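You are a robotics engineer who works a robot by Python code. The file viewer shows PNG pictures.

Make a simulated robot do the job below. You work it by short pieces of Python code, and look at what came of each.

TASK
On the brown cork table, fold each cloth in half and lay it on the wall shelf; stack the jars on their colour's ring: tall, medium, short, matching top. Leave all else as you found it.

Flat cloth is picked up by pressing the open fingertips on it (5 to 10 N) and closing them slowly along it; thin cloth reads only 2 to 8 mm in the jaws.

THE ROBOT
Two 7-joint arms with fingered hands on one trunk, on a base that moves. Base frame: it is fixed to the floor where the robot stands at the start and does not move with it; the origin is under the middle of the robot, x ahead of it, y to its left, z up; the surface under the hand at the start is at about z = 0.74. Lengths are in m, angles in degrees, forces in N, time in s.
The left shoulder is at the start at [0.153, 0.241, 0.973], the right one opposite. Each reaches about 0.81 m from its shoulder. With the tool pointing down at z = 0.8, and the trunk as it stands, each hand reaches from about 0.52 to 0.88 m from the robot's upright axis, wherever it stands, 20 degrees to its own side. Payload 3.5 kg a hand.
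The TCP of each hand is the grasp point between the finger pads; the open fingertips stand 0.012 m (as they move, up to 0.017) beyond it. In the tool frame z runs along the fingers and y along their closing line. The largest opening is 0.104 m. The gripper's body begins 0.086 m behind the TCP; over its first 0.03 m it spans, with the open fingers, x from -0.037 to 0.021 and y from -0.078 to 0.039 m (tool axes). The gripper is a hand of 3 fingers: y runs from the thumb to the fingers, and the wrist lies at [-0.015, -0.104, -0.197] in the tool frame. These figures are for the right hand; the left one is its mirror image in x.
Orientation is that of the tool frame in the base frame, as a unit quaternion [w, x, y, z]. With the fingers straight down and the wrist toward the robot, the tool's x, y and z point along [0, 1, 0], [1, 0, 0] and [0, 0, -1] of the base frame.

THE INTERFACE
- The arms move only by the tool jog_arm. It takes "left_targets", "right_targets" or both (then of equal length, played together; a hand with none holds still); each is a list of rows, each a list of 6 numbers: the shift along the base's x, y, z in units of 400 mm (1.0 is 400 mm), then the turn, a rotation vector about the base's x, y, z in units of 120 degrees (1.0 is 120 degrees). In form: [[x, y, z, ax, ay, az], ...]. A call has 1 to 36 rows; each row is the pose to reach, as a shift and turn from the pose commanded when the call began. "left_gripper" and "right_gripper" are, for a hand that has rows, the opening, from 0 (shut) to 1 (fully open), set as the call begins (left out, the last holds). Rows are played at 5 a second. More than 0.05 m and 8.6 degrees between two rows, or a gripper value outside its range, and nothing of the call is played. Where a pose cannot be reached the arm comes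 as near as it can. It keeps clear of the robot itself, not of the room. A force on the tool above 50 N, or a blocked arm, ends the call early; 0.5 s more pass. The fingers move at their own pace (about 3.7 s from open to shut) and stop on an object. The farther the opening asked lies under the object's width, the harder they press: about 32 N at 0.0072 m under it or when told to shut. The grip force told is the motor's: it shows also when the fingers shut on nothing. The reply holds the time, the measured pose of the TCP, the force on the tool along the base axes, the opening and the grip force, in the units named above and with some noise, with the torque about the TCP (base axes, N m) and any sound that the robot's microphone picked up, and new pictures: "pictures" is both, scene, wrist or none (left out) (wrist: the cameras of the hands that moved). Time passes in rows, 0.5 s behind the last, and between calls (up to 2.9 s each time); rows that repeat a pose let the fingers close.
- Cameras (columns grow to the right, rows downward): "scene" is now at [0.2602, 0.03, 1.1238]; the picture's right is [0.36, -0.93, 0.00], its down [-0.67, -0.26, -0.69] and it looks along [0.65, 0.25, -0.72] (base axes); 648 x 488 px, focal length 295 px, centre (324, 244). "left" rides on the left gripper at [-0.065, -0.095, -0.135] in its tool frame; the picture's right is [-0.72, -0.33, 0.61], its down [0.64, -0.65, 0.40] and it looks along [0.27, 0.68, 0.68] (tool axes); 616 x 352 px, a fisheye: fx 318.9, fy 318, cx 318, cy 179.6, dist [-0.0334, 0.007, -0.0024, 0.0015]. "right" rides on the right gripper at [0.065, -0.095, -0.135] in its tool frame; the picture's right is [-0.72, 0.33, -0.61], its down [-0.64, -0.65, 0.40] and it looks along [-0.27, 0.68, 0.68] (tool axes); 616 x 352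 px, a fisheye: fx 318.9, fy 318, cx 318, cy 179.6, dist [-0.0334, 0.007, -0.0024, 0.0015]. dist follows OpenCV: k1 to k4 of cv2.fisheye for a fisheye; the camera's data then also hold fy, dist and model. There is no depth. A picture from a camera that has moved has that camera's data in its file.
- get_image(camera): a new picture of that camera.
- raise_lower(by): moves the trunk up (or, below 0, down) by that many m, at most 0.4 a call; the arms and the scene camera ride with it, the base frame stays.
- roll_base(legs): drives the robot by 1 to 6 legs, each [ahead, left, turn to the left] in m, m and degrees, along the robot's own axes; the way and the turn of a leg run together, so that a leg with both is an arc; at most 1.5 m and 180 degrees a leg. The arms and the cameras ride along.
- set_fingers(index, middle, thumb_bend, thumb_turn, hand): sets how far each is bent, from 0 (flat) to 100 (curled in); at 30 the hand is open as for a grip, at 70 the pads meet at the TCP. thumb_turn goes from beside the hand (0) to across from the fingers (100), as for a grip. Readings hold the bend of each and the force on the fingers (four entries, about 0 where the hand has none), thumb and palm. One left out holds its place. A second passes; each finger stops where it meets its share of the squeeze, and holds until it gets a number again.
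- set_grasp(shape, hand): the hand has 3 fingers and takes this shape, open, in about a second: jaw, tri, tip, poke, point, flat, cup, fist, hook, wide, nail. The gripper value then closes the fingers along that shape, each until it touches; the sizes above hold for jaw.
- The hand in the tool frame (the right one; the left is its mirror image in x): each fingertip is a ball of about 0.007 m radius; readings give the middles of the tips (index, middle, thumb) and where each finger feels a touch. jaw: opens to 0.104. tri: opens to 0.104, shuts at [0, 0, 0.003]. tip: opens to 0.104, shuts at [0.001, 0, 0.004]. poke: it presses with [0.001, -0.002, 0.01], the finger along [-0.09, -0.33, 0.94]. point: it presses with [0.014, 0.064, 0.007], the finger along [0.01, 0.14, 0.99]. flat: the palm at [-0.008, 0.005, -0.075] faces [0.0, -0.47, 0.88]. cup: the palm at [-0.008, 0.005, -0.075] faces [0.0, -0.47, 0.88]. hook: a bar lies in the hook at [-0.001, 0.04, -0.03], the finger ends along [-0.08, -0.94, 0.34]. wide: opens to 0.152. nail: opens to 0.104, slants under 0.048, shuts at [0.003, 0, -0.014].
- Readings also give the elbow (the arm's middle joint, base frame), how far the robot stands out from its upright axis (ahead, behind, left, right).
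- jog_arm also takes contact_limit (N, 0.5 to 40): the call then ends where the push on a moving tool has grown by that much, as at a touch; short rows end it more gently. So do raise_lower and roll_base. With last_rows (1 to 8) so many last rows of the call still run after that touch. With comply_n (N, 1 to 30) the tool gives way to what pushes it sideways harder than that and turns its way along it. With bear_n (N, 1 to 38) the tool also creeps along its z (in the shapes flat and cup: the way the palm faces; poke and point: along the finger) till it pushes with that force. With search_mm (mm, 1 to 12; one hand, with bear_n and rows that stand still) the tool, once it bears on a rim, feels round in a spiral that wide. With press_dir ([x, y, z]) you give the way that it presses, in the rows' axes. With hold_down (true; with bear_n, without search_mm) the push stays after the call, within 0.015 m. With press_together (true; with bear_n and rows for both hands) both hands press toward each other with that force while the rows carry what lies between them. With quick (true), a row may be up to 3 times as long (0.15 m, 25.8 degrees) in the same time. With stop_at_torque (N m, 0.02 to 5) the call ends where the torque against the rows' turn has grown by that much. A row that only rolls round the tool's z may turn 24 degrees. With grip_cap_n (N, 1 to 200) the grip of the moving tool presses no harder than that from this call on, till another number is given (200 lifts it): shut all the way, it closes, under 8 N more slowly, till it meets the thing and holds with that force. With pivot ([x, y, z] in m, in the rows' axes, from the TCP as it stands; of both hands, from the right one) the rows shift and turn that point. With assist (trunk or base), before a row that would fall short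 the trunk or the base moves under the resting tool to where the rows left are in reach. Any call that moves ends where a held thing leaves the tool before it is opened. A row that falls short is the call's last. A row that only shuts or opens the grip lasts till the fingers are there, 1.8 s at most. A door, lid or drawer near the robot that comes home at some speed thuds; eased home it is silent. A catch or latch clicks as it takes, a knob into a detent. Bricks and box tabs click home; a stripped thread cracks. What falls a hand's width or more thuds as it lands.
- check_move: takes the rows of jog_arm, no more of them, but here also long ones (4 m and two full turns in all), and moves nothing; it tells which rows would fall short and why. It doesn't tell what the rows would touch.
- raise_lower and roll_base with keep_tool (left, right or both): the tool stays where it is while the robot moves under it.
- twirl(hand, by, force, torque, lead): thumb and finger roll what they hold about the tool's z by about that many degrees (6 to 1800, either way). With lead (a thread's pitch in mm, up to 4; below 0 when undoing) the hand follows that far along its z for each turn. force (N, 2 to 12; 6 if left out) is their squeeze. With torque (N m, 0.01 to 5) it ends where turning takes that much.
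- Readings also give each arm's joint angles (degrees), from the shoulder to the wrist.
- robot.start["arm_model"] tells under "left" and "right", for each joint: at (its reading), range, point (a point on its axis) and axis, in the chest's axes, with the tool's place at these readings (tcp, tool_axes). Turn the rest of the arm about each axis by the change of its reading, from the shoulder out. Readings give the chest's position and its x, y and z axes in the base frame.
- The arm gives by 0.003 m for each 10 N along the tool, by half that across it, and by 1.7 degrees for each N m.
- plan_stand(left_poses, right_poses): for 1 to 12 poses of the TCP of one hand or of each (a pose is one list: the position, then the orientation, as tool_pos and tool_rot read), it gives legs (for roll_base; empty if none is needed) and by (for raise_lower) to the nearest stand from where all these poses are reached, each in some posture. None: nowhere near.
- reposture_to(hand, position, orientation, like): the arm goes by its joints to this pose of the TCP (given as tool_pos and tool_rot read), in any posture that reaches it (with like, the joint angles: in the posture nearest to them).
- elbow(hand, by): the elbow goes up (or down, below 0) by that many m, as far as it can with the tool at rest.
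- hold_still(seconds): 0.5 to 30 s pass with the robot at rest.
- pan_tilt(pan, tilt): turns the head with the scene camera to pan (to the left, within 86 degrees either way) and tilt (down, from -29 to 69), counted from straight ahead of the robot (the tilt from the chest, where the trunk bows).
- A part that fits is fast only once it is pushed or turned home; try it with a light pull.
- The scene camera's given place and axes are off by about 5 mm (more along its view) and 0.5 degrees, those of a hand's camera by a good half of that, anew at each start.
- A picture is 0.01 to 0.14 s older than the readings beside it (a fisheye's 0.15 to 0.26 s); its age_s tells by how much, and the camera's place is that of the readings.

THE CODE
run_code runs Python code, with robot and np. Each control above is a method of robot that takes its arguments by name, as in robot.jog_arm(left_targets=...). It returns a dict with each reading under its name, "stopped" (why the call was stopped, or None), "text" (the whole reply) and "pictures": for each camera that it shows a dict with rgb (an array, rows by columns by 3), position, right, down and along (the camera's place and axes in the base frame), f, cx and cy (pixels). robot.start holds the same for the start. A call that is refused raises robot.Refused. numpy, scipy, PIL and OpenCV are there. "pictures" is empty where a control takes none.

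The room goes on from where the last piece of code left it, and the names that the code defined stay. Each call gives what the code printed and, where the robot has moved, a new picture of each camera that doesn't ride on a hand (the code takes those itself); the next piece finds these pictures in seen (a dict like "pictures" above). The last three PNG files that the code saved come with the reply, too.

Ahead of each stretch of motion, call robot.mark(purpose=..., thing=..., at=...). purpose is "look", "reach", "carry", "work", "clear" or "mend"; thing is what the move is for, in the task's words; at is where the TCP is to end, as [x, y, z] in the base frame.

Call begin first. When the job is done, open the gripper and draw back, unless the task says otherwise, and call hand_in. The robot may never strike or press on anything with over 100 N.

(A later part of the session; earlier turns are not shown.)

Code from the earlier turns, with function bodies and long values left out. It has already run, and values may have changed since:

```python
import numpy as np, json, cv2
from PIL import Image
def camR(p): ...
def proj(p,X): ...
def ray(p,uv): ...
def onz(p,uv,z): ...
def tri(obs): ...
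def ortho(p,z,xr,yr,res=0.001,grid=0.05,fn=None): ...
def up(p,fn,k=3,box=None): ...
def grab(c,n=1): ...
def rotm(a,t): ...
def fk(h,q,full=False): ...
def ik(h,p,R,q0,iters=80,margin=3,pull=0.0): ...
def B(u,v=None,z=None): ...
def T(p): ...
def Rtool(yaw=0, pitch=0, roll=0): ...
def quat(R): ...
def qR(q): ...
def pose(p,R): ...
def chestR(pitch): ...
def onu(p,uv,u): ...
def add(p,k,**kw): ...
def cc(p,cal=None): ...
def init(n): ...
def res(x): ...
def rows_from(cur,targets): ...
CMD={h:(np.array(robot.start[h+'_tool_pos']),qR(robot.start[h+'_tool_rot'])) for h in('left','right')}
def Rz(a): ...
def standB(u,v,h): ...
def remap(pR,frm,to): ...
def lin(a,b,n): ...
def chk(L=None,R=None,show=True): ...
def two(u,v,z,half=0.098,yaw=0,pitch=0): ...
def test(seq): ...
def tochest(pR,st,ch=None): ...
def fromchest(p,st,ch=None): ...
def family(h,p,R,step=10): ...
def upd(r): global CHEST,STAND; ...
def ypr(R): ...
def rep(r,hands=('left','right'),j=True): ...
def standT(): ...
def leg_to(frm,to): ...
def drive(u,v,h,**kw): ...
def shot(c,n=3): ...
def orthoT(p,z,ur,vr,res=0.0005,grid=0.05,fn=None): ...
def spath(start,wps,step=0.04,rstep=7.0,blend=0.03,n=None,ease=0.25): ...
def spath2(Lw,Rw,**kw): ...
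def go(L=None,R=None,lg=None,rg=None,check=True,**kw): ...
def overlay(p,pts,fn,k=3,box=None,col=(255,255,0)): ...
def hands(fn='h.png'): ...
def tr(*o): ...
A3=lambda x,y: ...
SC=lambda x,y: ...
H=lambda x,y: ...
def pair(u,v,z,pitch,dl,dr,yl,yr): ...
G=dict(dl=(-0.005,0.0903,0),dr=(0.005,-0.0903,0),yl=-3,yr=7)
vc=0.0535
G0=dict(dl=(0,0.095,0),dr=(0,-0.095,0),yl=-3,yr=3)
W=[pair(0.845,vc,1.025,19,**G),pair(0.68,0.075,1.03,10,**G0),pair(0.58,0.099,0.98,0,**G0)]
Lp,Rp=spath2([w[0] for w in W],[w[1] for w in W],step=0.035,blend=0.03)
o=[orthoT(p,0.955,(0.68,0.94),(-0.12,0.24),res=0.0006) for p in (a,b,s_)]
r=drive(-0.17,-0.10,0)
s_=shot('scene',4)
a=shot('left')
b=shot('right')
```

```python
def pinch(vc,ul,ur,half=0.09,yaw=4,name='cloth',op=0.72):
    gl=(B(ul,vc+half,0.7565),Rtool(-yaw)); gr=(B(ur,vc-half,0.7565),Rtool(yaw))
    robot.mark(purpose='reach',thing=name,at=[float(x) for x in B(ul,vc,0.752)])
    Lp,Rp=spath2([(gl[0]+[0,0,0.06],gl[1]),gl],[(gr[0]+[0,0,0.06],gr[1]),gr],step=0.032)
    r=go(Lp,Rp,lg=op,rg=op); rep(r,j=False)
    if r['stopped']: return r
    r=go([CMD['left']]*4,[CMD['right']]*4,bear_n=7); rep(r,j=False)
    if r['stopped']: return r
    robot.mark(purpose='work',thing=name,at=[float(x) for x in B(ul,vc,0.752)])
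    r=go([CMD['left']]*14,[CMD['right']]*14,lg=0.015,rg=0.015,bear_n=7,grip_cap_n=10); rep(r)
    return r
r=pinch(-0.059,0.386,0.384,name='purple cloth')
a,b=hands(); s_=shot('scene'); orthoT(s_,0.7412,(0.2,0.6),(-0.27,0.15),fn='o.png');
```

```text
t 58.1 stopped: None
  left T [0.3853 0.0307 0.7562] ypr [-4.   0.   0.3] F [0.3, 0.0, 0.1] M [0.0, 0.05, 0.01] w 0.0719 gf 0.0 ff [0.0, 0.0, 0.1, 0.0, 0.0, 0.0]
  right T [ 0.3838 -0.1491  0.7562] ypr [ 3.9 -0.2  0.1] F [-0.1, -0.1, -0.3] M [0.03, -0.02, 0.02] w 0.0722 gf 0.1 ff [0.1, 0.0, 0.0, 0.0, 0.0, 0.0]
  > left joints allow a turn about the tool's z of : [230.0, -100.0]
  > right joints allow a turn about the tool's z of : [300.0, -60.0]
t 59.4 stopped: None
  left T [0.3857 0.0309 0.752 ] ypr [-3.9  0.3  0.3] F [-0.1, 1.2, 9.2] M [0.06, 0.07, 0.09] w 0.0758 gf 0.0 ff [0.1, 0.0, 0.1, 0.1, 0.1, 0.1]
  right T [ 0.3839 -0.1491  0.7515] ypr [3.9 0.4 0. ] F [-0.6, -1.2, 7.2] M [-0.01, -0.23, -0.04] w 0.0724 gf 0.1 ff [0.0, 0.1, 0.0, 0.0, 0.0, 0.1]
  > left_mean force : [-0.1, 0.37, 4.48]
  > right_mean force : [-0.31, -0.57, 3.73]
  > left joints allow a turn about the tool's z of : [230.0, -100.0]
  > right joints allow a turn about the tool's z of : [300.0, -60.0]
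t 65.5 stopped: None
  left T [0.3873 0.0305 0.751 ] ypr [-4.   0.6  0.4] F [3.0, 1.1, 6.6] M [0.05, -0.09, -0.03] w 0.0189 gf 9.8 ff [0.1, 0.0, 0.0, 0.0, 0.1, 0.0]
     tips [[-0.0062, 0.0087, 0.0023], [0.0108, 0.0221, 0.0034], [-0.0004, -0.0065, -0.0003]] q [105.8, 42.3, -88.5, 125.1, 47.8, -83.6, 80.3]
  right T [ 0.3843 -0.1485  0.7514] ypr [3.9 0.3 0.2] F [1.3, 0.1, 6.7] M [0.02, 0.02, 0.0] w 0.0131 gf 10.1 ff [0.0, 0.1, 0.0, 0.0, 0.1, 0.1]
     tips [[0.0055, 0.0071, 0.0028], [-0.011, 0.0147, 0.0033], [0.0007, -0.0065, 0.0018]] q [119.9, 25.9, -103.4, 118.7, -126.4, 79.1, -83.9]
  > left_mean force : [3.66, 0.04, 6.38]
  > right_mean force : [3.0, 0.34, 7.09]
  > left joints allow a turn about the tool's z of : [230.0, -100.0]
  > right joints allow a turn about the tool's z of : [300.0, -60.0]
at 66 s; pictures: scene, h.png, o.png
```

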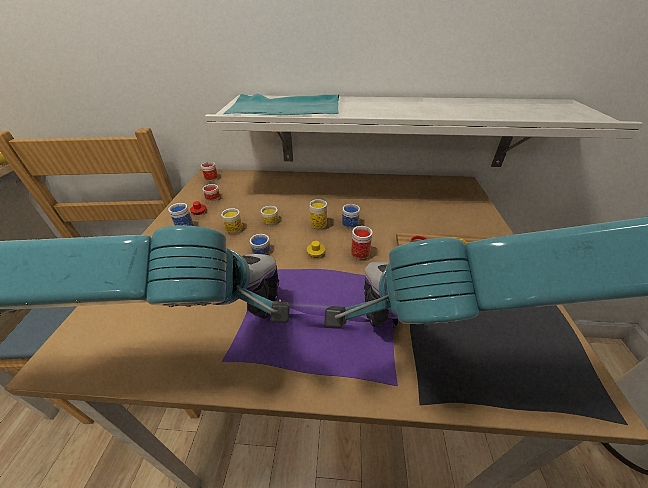

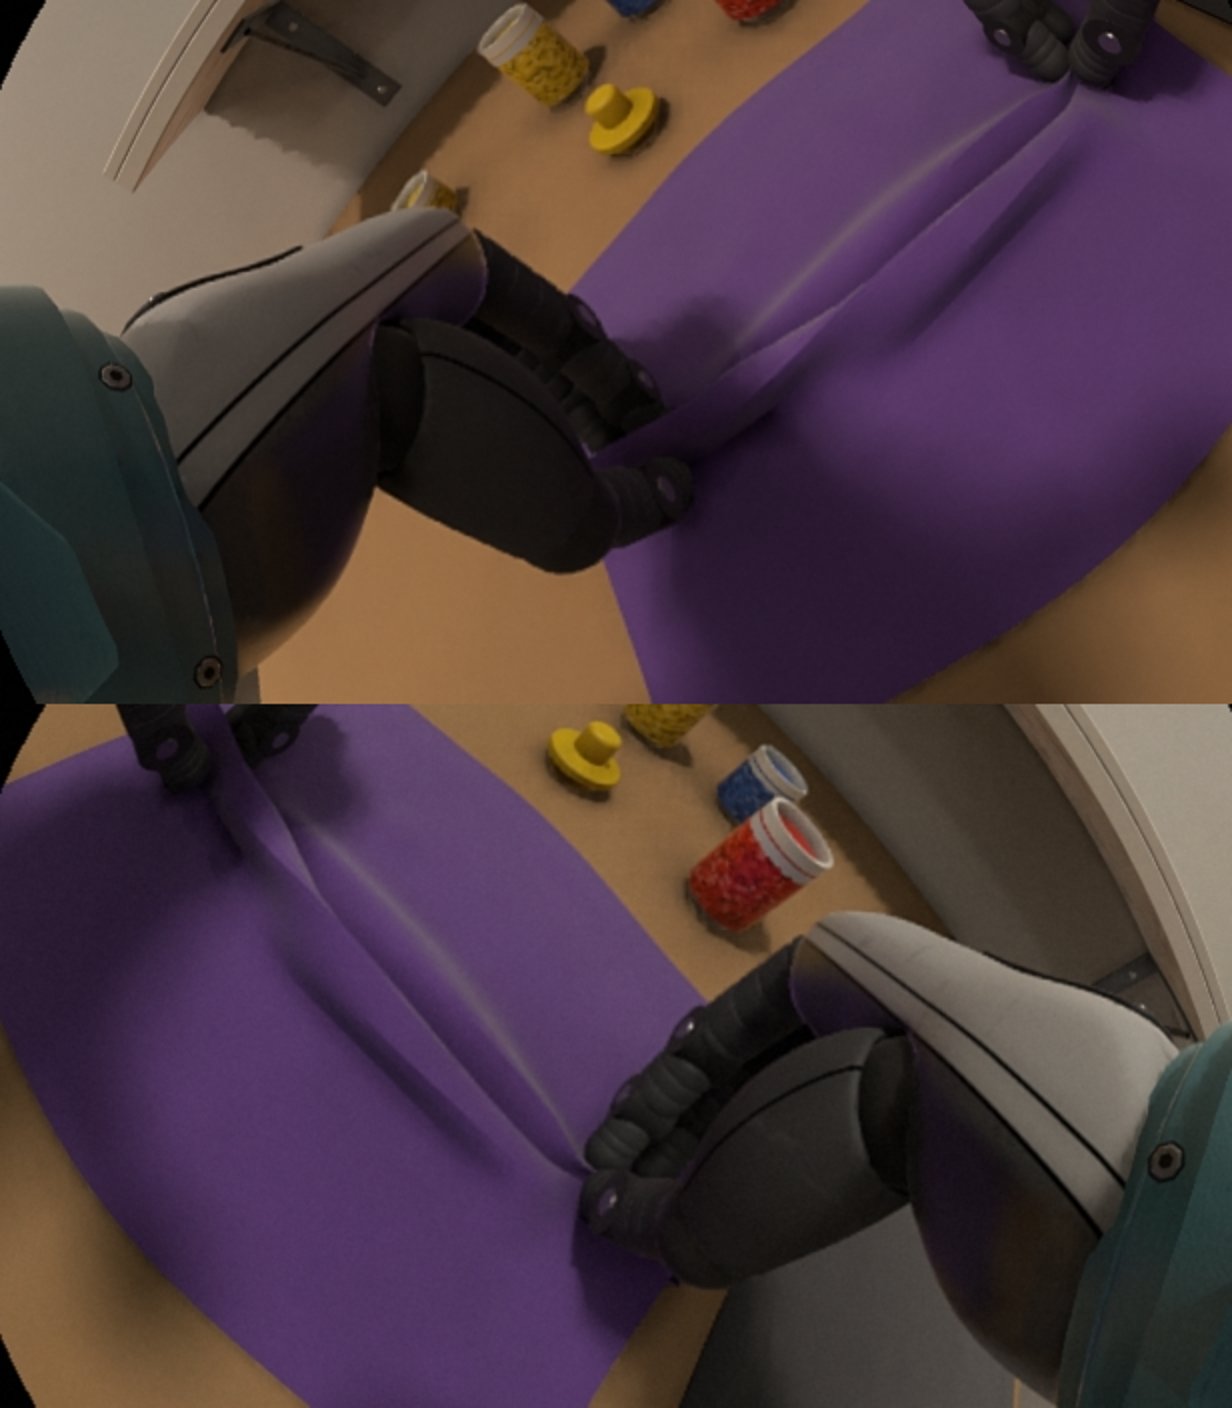

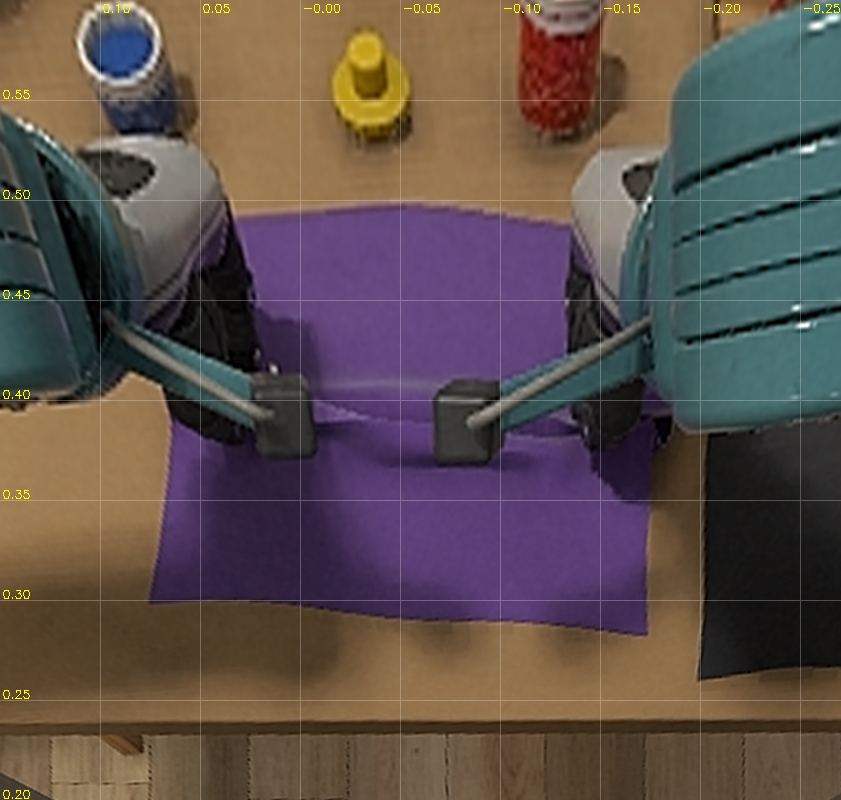

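```python
def zoom(items,fn,k=6,gam=0.6):
    ims=[]
    for p,box in items:
        im=Image.fromarray((255*(p['rgb']/255.)**gam).astype(np.uint8)).crop(box); ims.append(np.array(im.resize((im.width*k,im.height*k),Image.BICUBIC)))
    h=max(i.shape[0] for i in ims); Image.fromarray(np.hstack([np.pad(i,((0,h-i.shape[0]),(0,6),(0,0))) for i in ims])).save(fn)
a=shot('left',6);b=shot('right',6);s_=shot('scene',6)
zoom([(a,(460,0,616,120)),(b,(230,170,380,320))],'z.png')
zoom([(s_,(230,260,420,400))],'z2.png',k=8)
```

```text
at 66 s; pictures: z.png, z2.png
```

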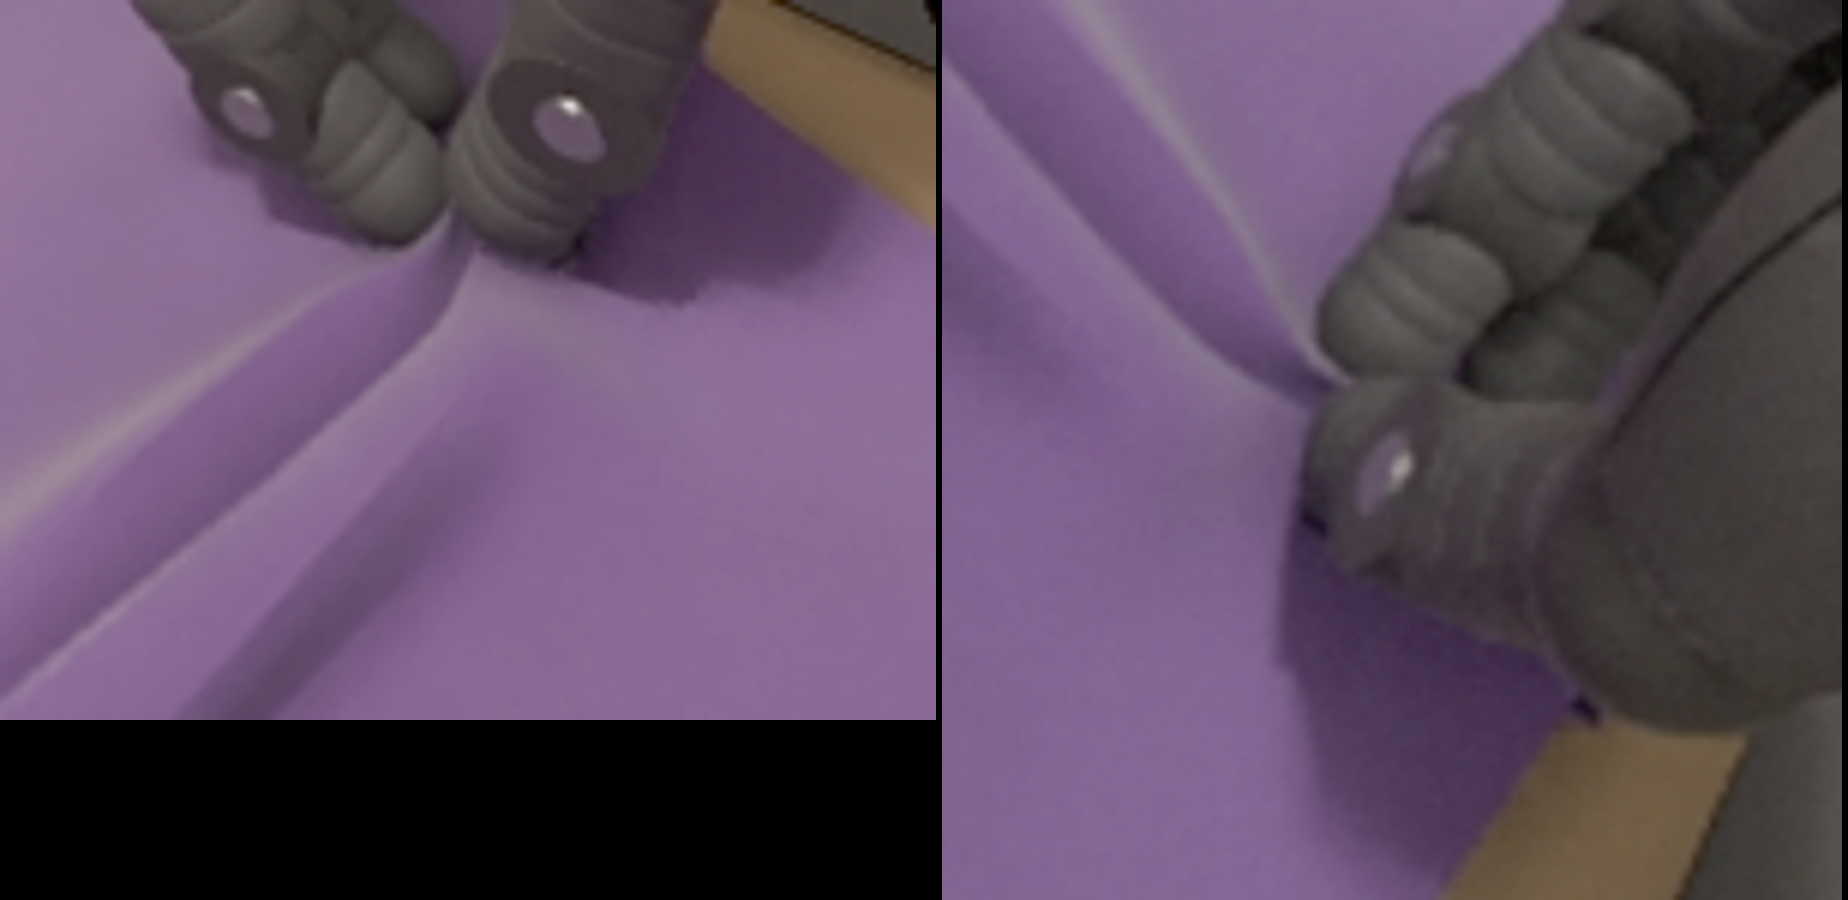

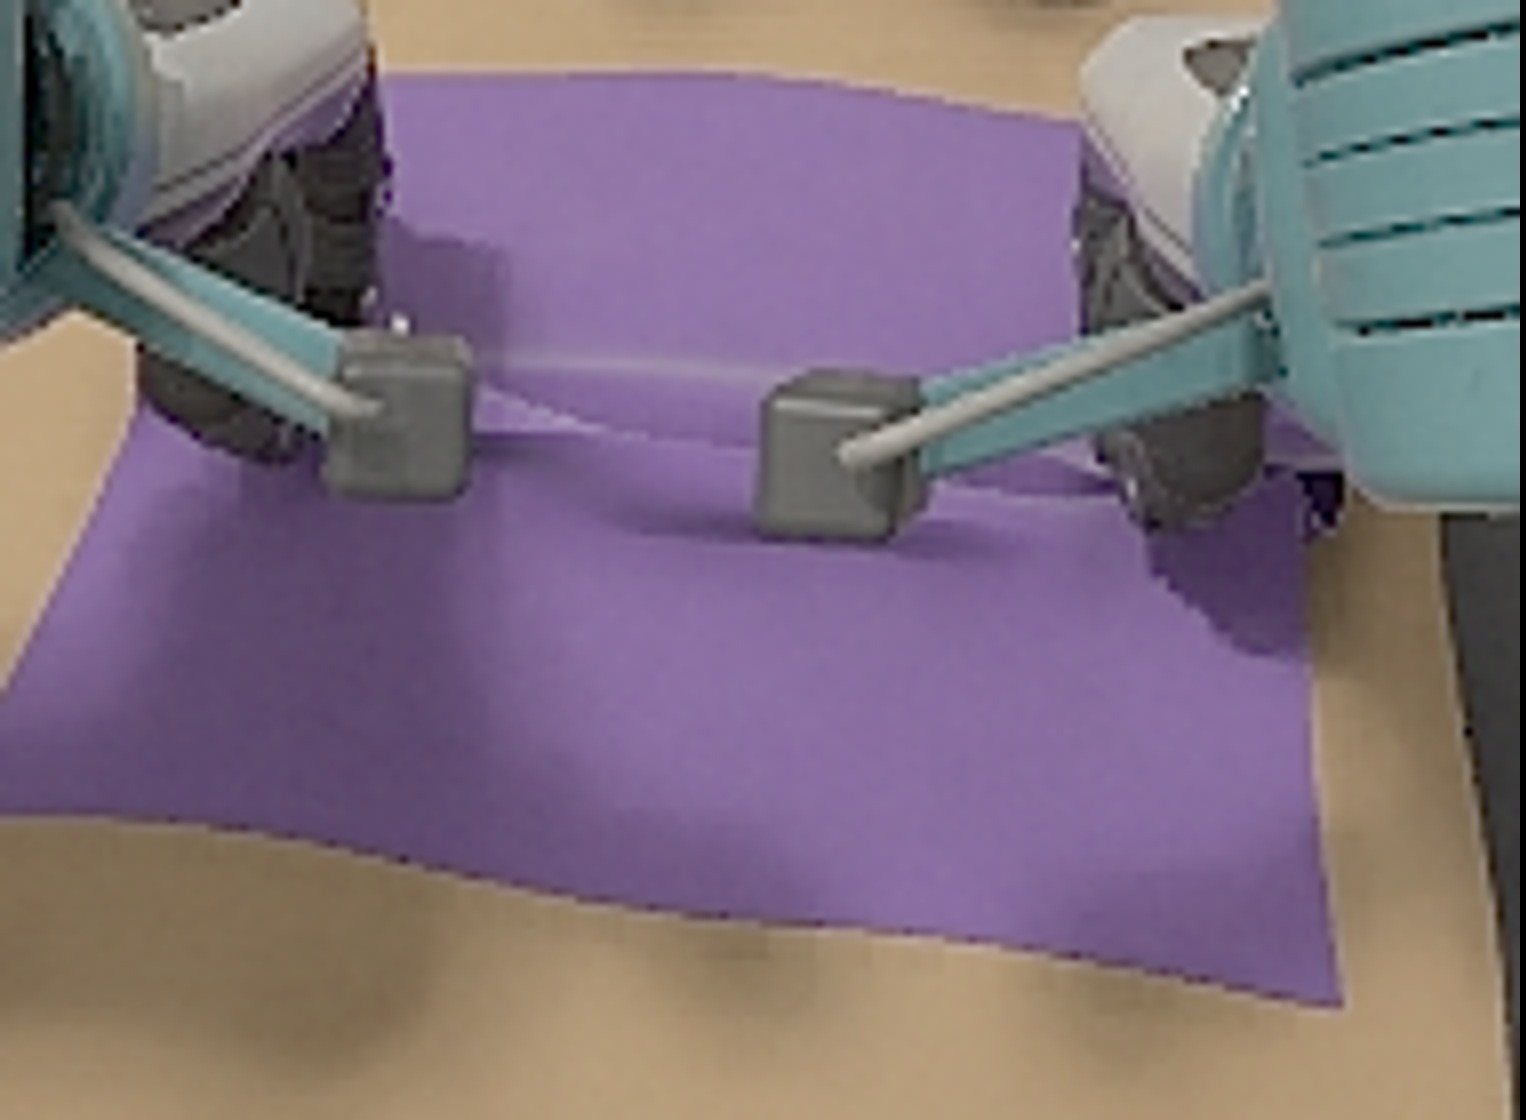

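```python
robot.mark(purpose='work',thing='purple cloth',at=[float(x) for x in B(0.385,-0.059,0.79)])
gl=(B(0.386,0.031,0.79),Rtool(-4)); gr=(B(0.385,-0.149,0.79),Rtool(4))
Lp,Rp=spath2([gl],[gr],step=0.008)
r=go(Lp,Rp); rep(r)
a,b=hands(); s_=shot('scene'); zoom([(s_,(200,230,420,400))],'z2.png',k=7,gam=0.8)
```

```text
t 67.5 stopped: None
  left T [0.3846 0.0312 0.7858] ypr [-4.  -0.5  0. ] F [-0.1, -0.3, -0.8] M [0.02, -0.07, 0.0] w 0.0095 gf 10.4 ff [0.0, 0.0, 0.0, 0.0, 0.1, 0.0]
     tips [[-0.007, 0.0089, 0.0043], [0.0106, 0.0124, 0.0016], [-0.0004, -0.0057, 0.0012]] q [109.3, 42.4, -84.6, 125.3, 54.8, -86.5, 78.3]
  right T [ 0.3848 -0.1493  0.7864] ypr [3.9 0.  0.2] F [-0.2, 0.1, -0.5] M [0.02, -0.06, -0.01] w 0.0053 gf 9.9 ff [0.0, 0.1, 0.1, 0.1, 0.1, 0.0]
     tips [[0.0062, 0.0068, 0.0042], [-0.0097, 0.0105, 0.0035], [-0.0003, -0.0043, 0.0012]] q [123.6, 26.6, -100.1, 118.8, -120.5, 80.8, -86.8]
  > left joints allow a turn about the tool's z of : [220.0, -130.0]
  > right joints allow a turn about the tool's z of : [300.0, -60.0]
at 68 s; pictures: scene, h.png, z2.png
```

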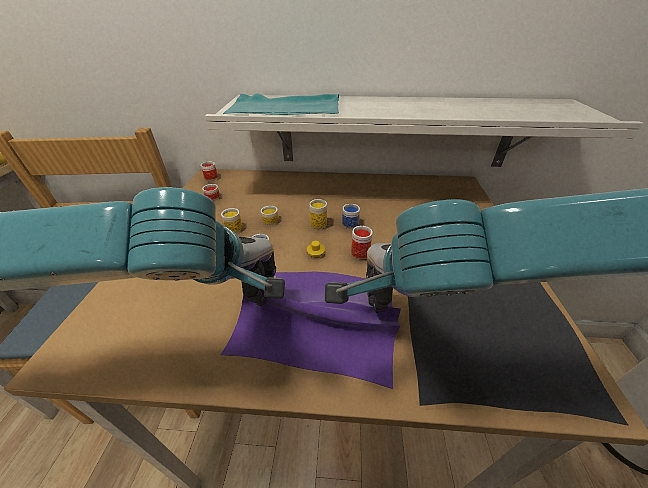

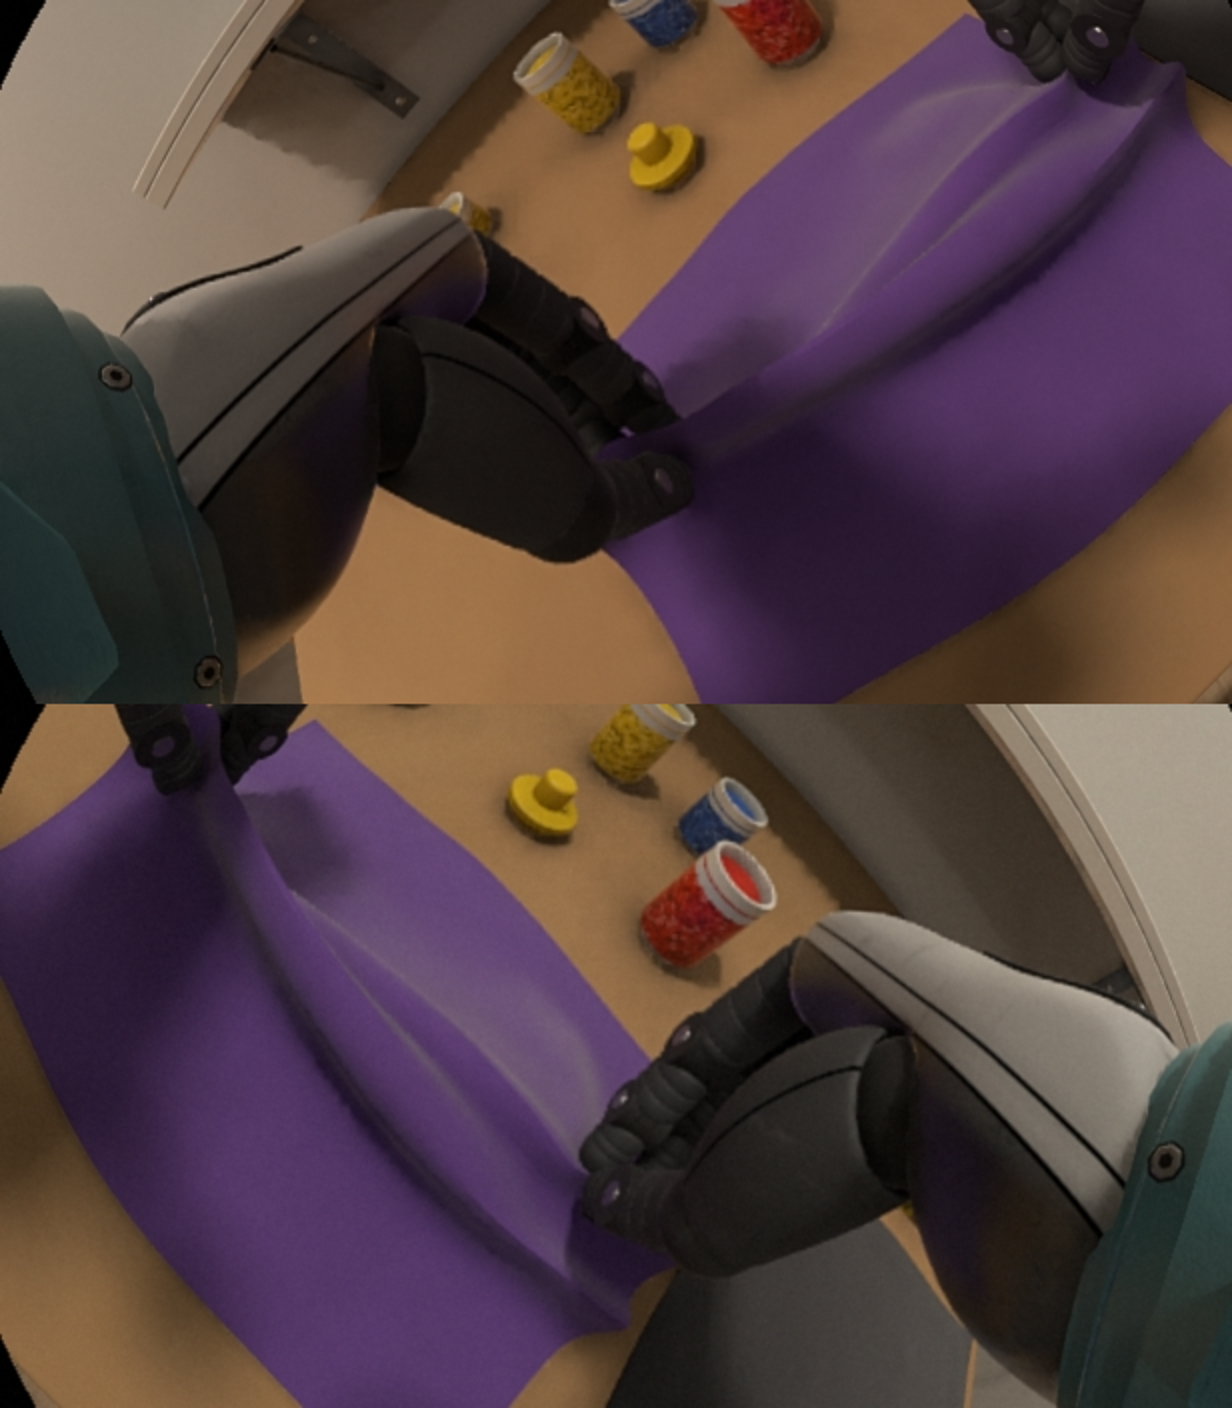

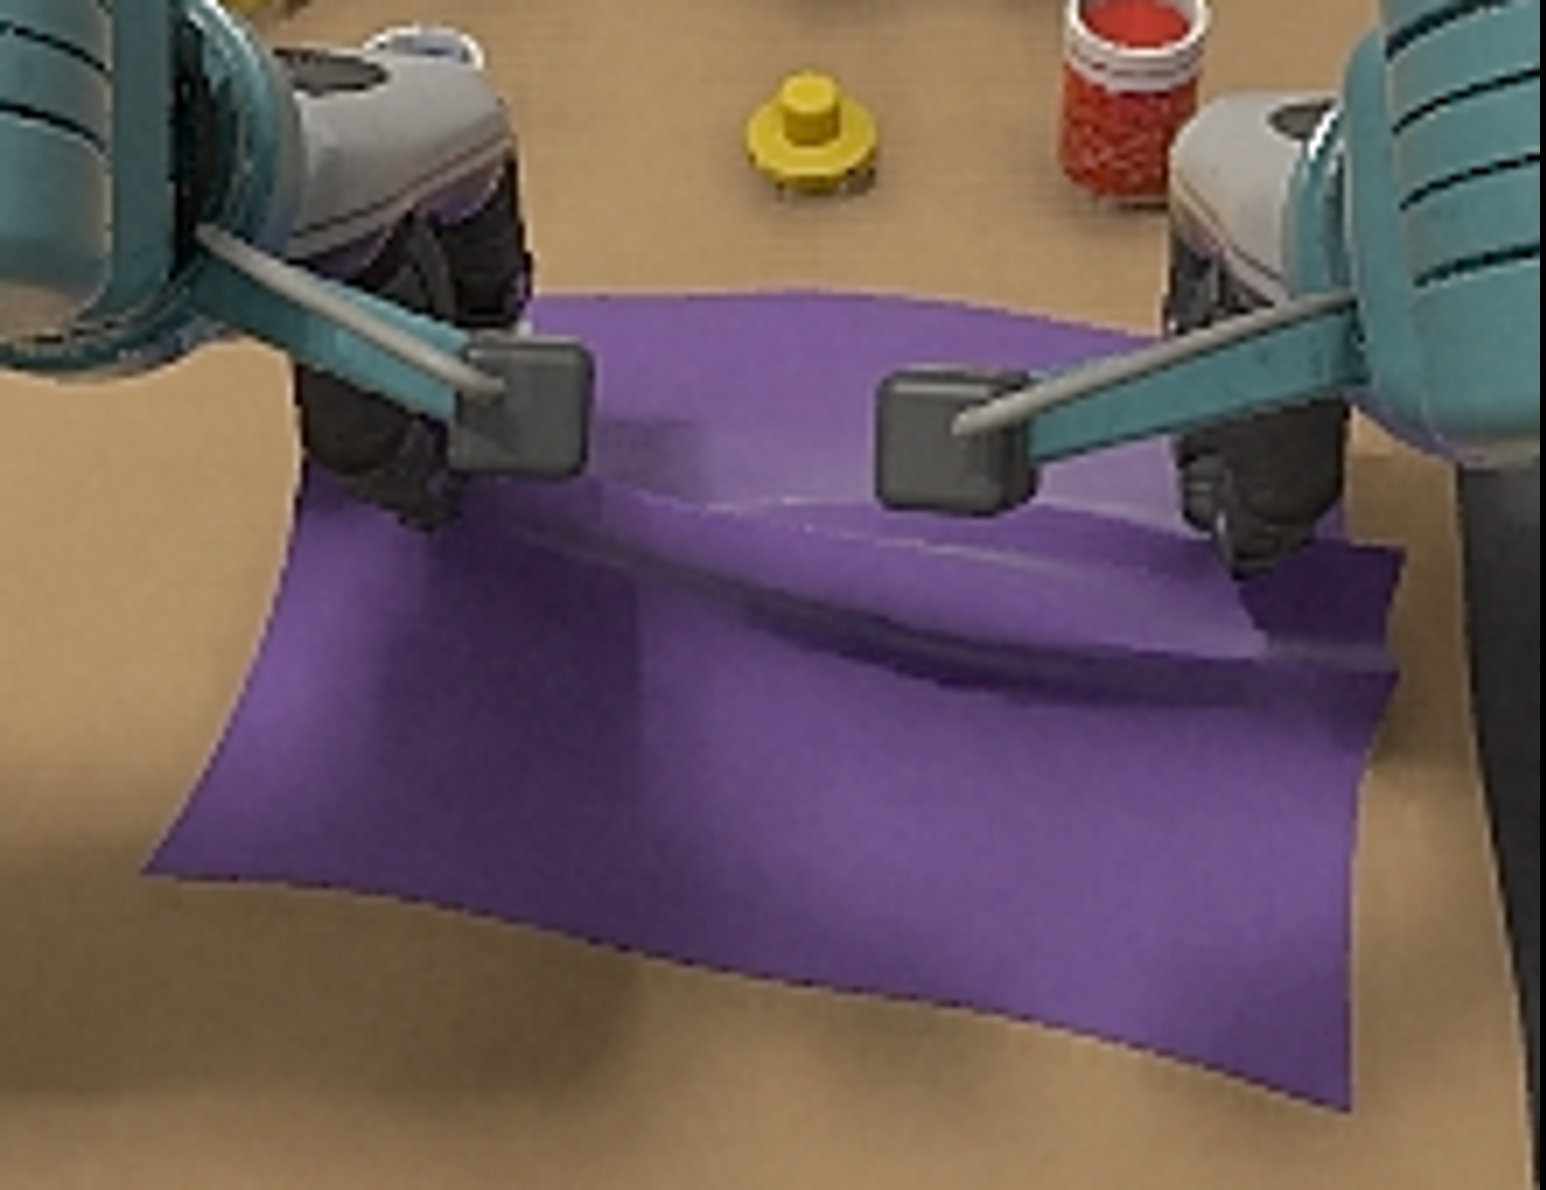

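```python
ca,cb,cs=cc(a),cc(b),cc(s_)
SC=lambda x,y:np.array([x,y])/7+np.array([200,230])
print('FR',T(onz(ca,H(966,15),0.7412)),'FL',T(onz(cb,H(316,720),0.7412)))
print('NL',T(onz(cs,SC(143,873),0.7412)),'NR',T(onz(cs,SC(1351,1111),0.7412)))
print('near ridge end');tr((cs,SC(1398,668)),(ca,H(1183,68)),(cb,H(629,1322)))
print('far ridge end',T(onz(cs,SC(1404,552),0.775)),T(onz(cs,SC(1404,552),0.768)))
o=[orthoT(p,0.7412,(0.25,0.53),(-0.22,0.11),res=0.00055) for p in (a,b,s_)]
Image.fromarray(np.hstack(o)).save('o.png')
```

```text
FR [ 0.4764 -0.1827  0.7412] FL [0.4846 0.0653 0.7412]
NL [0.3092 0.0813 0.7412] NR [ 0.2787 -0.1665  0.7412]
near ridge end
[ 0.3622 -0.182   0.7662] [array([ 0.5, -0. ]), array([-0.2, -1.7]), array([-3. , -0.6])]
far ridge end [ 0.3862 -0.1839  0.775 ] [ 0.3918 -0.1857  0.768 ]
at 68 s; pictures: o.png
```

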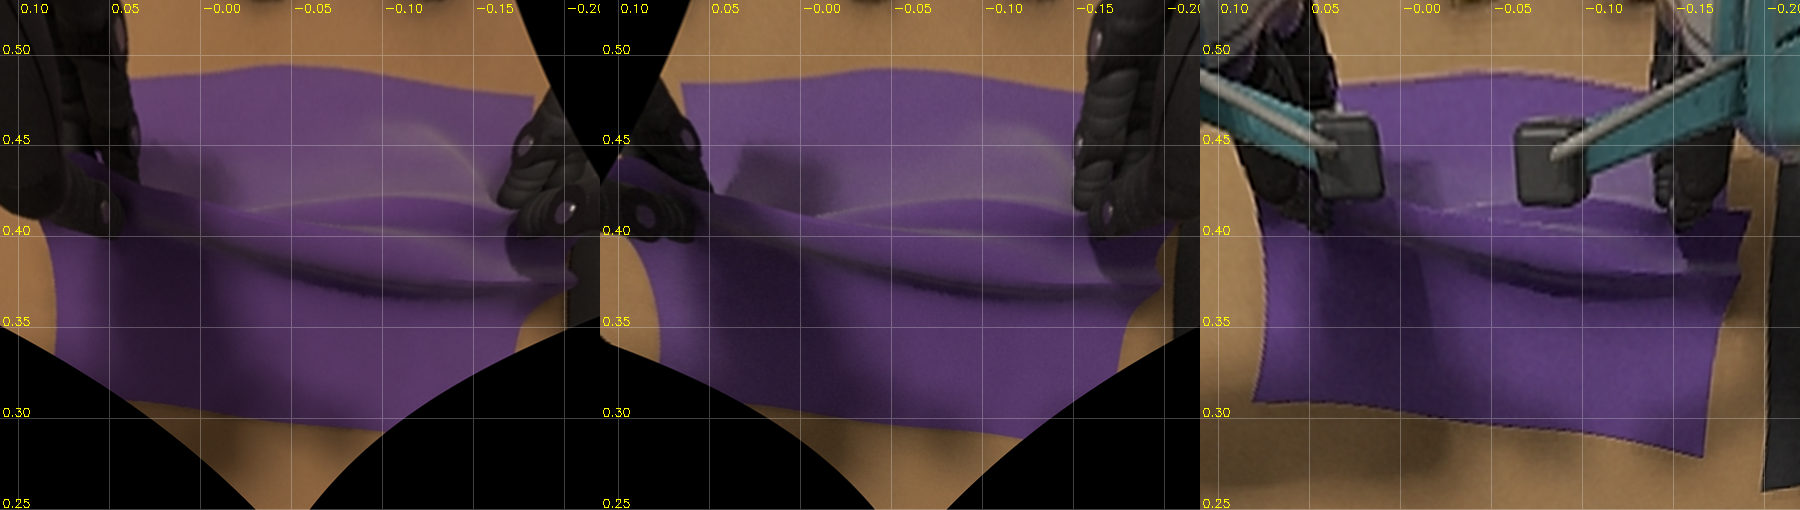

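```python
robot.mark(purpose='mend',thing='purple cloth',at=[float(x) for x in B(0.38,-0.142,0.80)])
gl=(B(0.392,0.031,0.812),Rtool(-4)); gr=(B(0.380,-0.142,0.80),Rtool(7))
Lp=[CMD['left']]*2+spath(CMD['left'],[gl],n=7); Rp=[CMD['right']]*2+spath(CMD['right'],[gr],n=7)
r=go(Lp,Rp,rg=0.5); rep(r)
a,b=hands(); s_=shot('scene'); zoom([(s_,(200,230,420,400))],'z2.png',k=7,gam=0.8)
```

```text
t 70.5 stopped: None
  left T [0.3917 0.0308 0.812 ] ypr [-4.   0.  -0.4] F [0.0, -0.5, -0.5] M [0.07, -0.01, 0.02] w 0.0095 gf 10.3 ff [0.0, 0.0, 0.1, 0.0, 0.0, 0.1]
     tips [[-0.007, 0.0089, 0.0043], [0.0106, 0.0124, 0.0016], [-0.0004, -0.0057, 0.0012]] q [111.6, 42.1, -82.0, 123.7, 58.1, -87.6, 76.3]
  right T [ 0.3795 -0.1423  0.7999] ypr [ 7.1 -0.4 -0.3] F [-0.3, -0.8, -0.5] M [0.14, -0.08, 0.04] w 0.0507 gf 0.0 ff [0.0, 0.1, 0.1, 0.0, 0.0, 0.1]
     tips [[0.0054, 0.0329, 0.004], [-0.0105, 0.0327, 0.0041], [-0.0004, -0.0337, 0.0029]] q [125.0, 26.2, -98.6, 118.8, -118.0, 80.5, -89.9]
  > left joints allow a turn about the tool's z of : [220.0, -130.0]
  > right joints allow a turn about the tool's z of : [300.0, -50.0]
at 71 s; pictures: scene, h.png, z2.png
```

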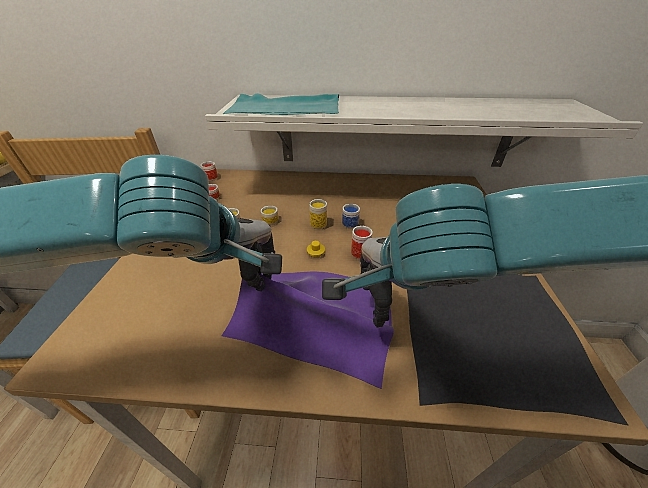

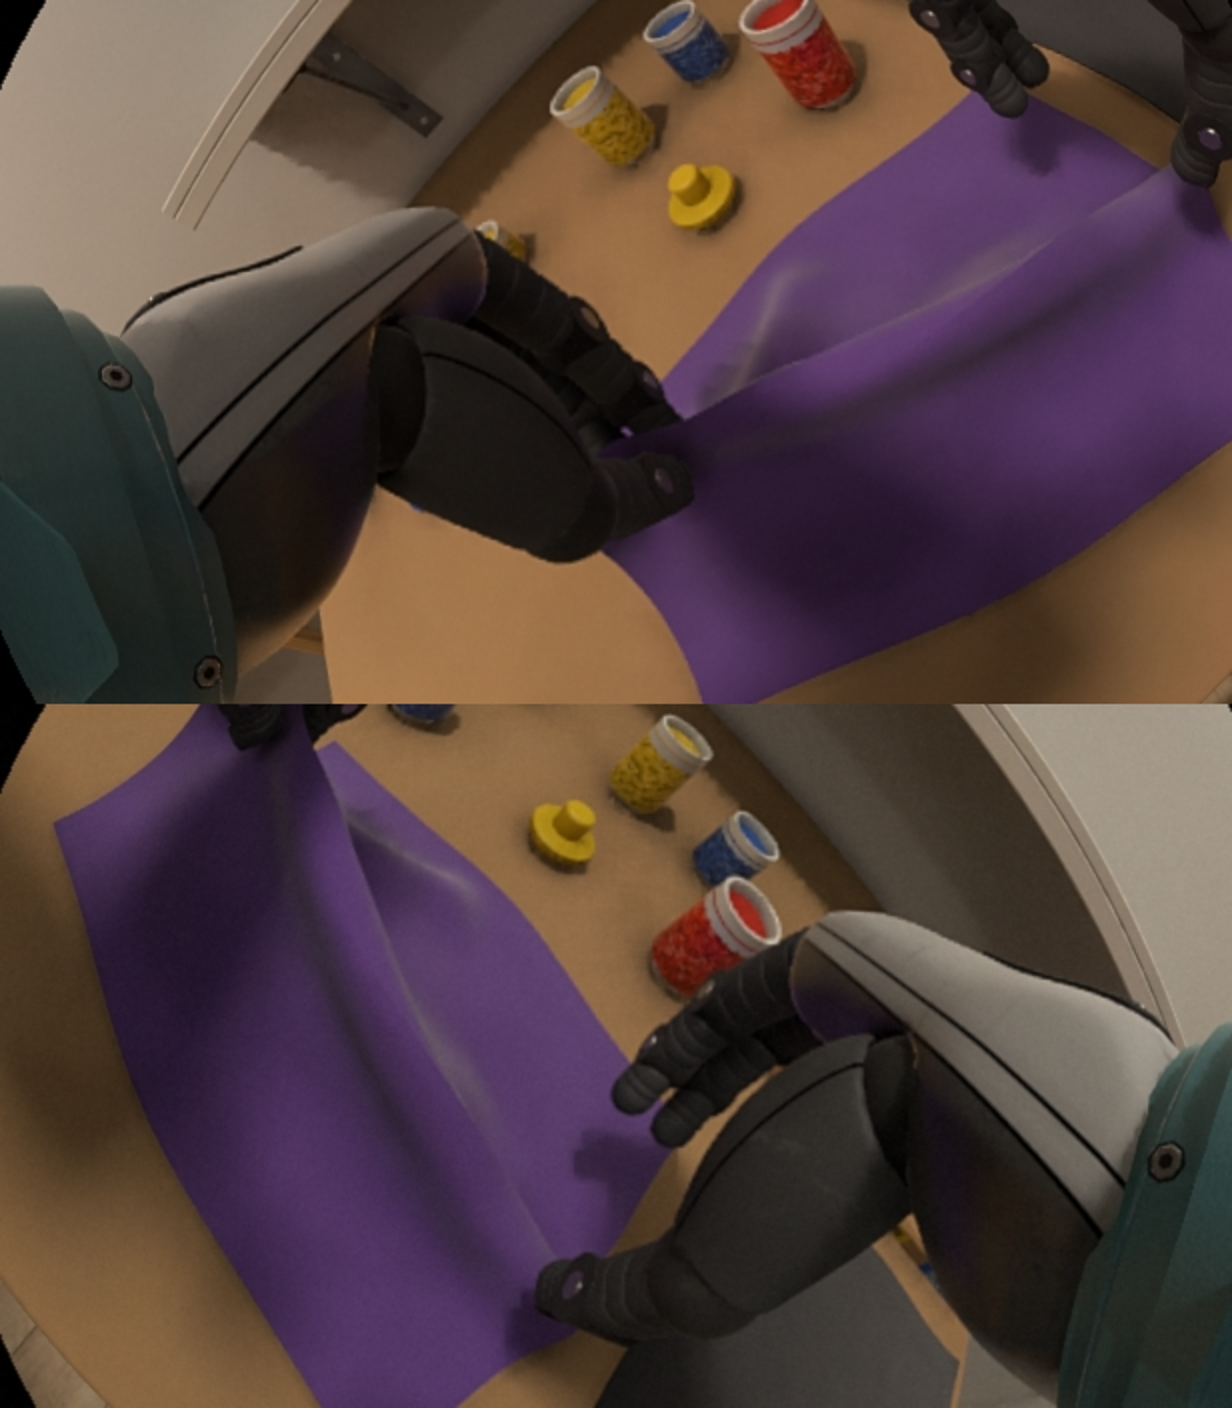

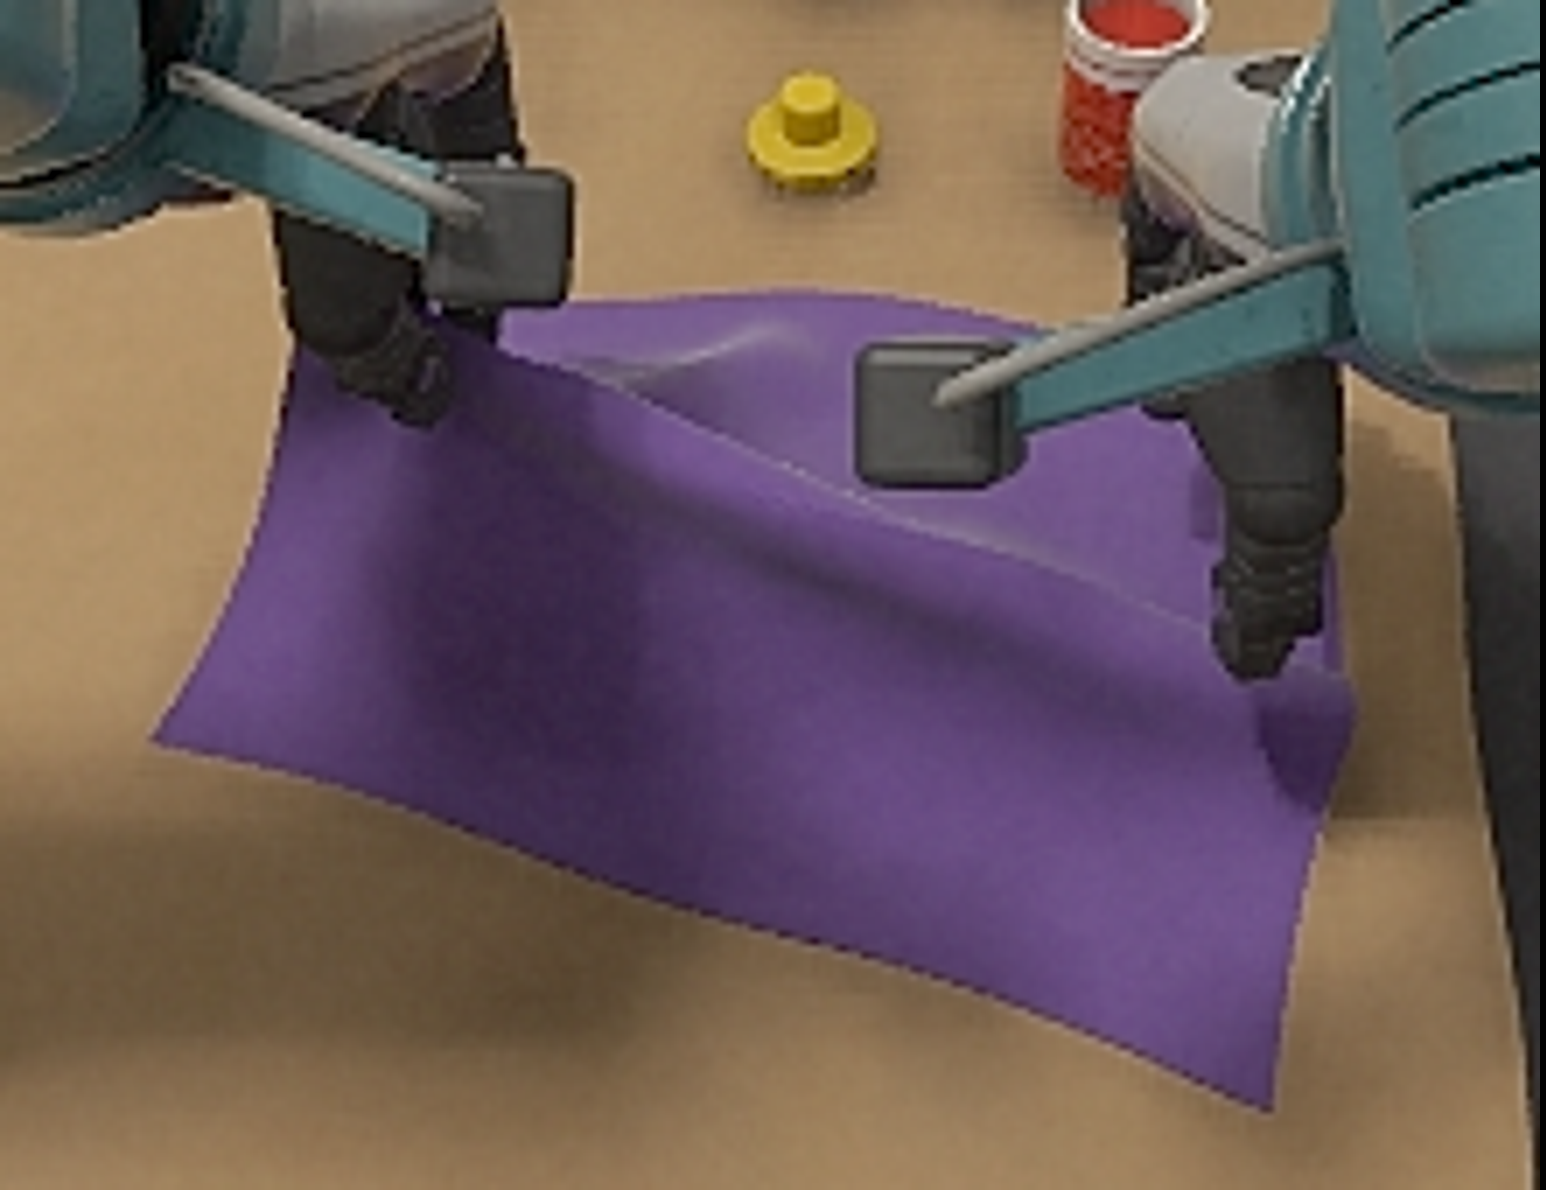

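```python
ca,cb,cs=cc(a),cc(b),cc(s_)
print('FR',T(onz(ca,H(985,88),0.7412)),'FL',T(onz(cb,H(336,743),0.7412)))
print('NL');tr((cs,SC(150,740)),(cb,H(55,823)));print('NR',T(onz(cs,SC(1273,1112),0.7412)))
def curve_tri(c1,uvs,c2,cur,name=''):
    cur=np.array(cur,float); cur=np.concatenate([np.linspace(cur[i],cur[i+1],60) for i in range(len(cur)-1)])
    for uv in uvs:
        best=min(((np.abs(np.array(tri([(c1,uv),(c2,c)])[1])).sum(),i) for i,c in enumerate(cur)))
        print(name,np.round(uv),end=' ');tr((c1,uv),(c2,cur[best[1]]))
crs=[SC(*p) for p in [(500,350),(620,390),(790,468),(900,520),(1080,577),(1210,630),(1340,678)]]
curve_tri(cb,[H(*p) for p in [(352,845),(395,965),(450,1075),(510,1170),(550,1250)]],cs,crs,'crest')
curve_tri(ca,[H(*p) for p in [(780,372),(900,318),(1040,248),(1120,198),(1165,168)]],cs,crs,'crestL')
o=[orthoT(p,0.7412,(0.25,0.53),(-0.22,0.11),res=0.00055) for p in (a,b,s_)]
Image.fromarray(np.hstack(o)).save('o.png')
```

```text
FR [ 0.4708 -0.1674  0.7412] FL [0.4788 0.0681 0.7412]
NL
[0.3408 0.091  0.7407] [array([-0., -0.]), array([-0.,  0.])]
NR [ 0.2774 -0.1517  0.7412]
crest [176.  70.] [ 0.394  -0.0194  0.7997] [array([ 0., -0.]), array([-0.,  0.])]
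crest [198. 130.] [ 0.3847 -0.0553  0.7892] [array([-0. ,  0.1]), array([-0., -0.])]
crest [225. 186.] [ 0.3856 -0.0893  0.7699] [array([0.1, 0.1]), array([-0.1, -0. ])]
crest [255. 233.] [ 0.3924 -0.1277  0.7441] [array([-0., -0.]), array([ 0., -0.])]
crest [275. 273.] [ 0.3761 -0.1544  0.7509] [array([-0.,  0.]), array([ 0., -0.])]
crestL [390. 186.] [ 0.394  -0.01    0.8055] [array([0. , 0.1]), array([ 0., -0.])]
crestL [450. 159.] [ 0.3936 -0.0476  0.7826] [array([-0., -0.]), array([-0.,  0.])]
crestL [520. 124.] [ 0.3754 -0.0948  0.7808] [array([0., 0.]), array([ 0., -0.])]
crestL [560.  99.] [ 0.3738 -0.1386  0.7617] [array([0., 0.]), array([ 0., -0.])]
crestL [582.  84.] [ 0.3732 -0.1725  0.7462] [array([0.1, 0.2]), array([ 0. , -0.1])]
at 71 s; pictures: o.png
```

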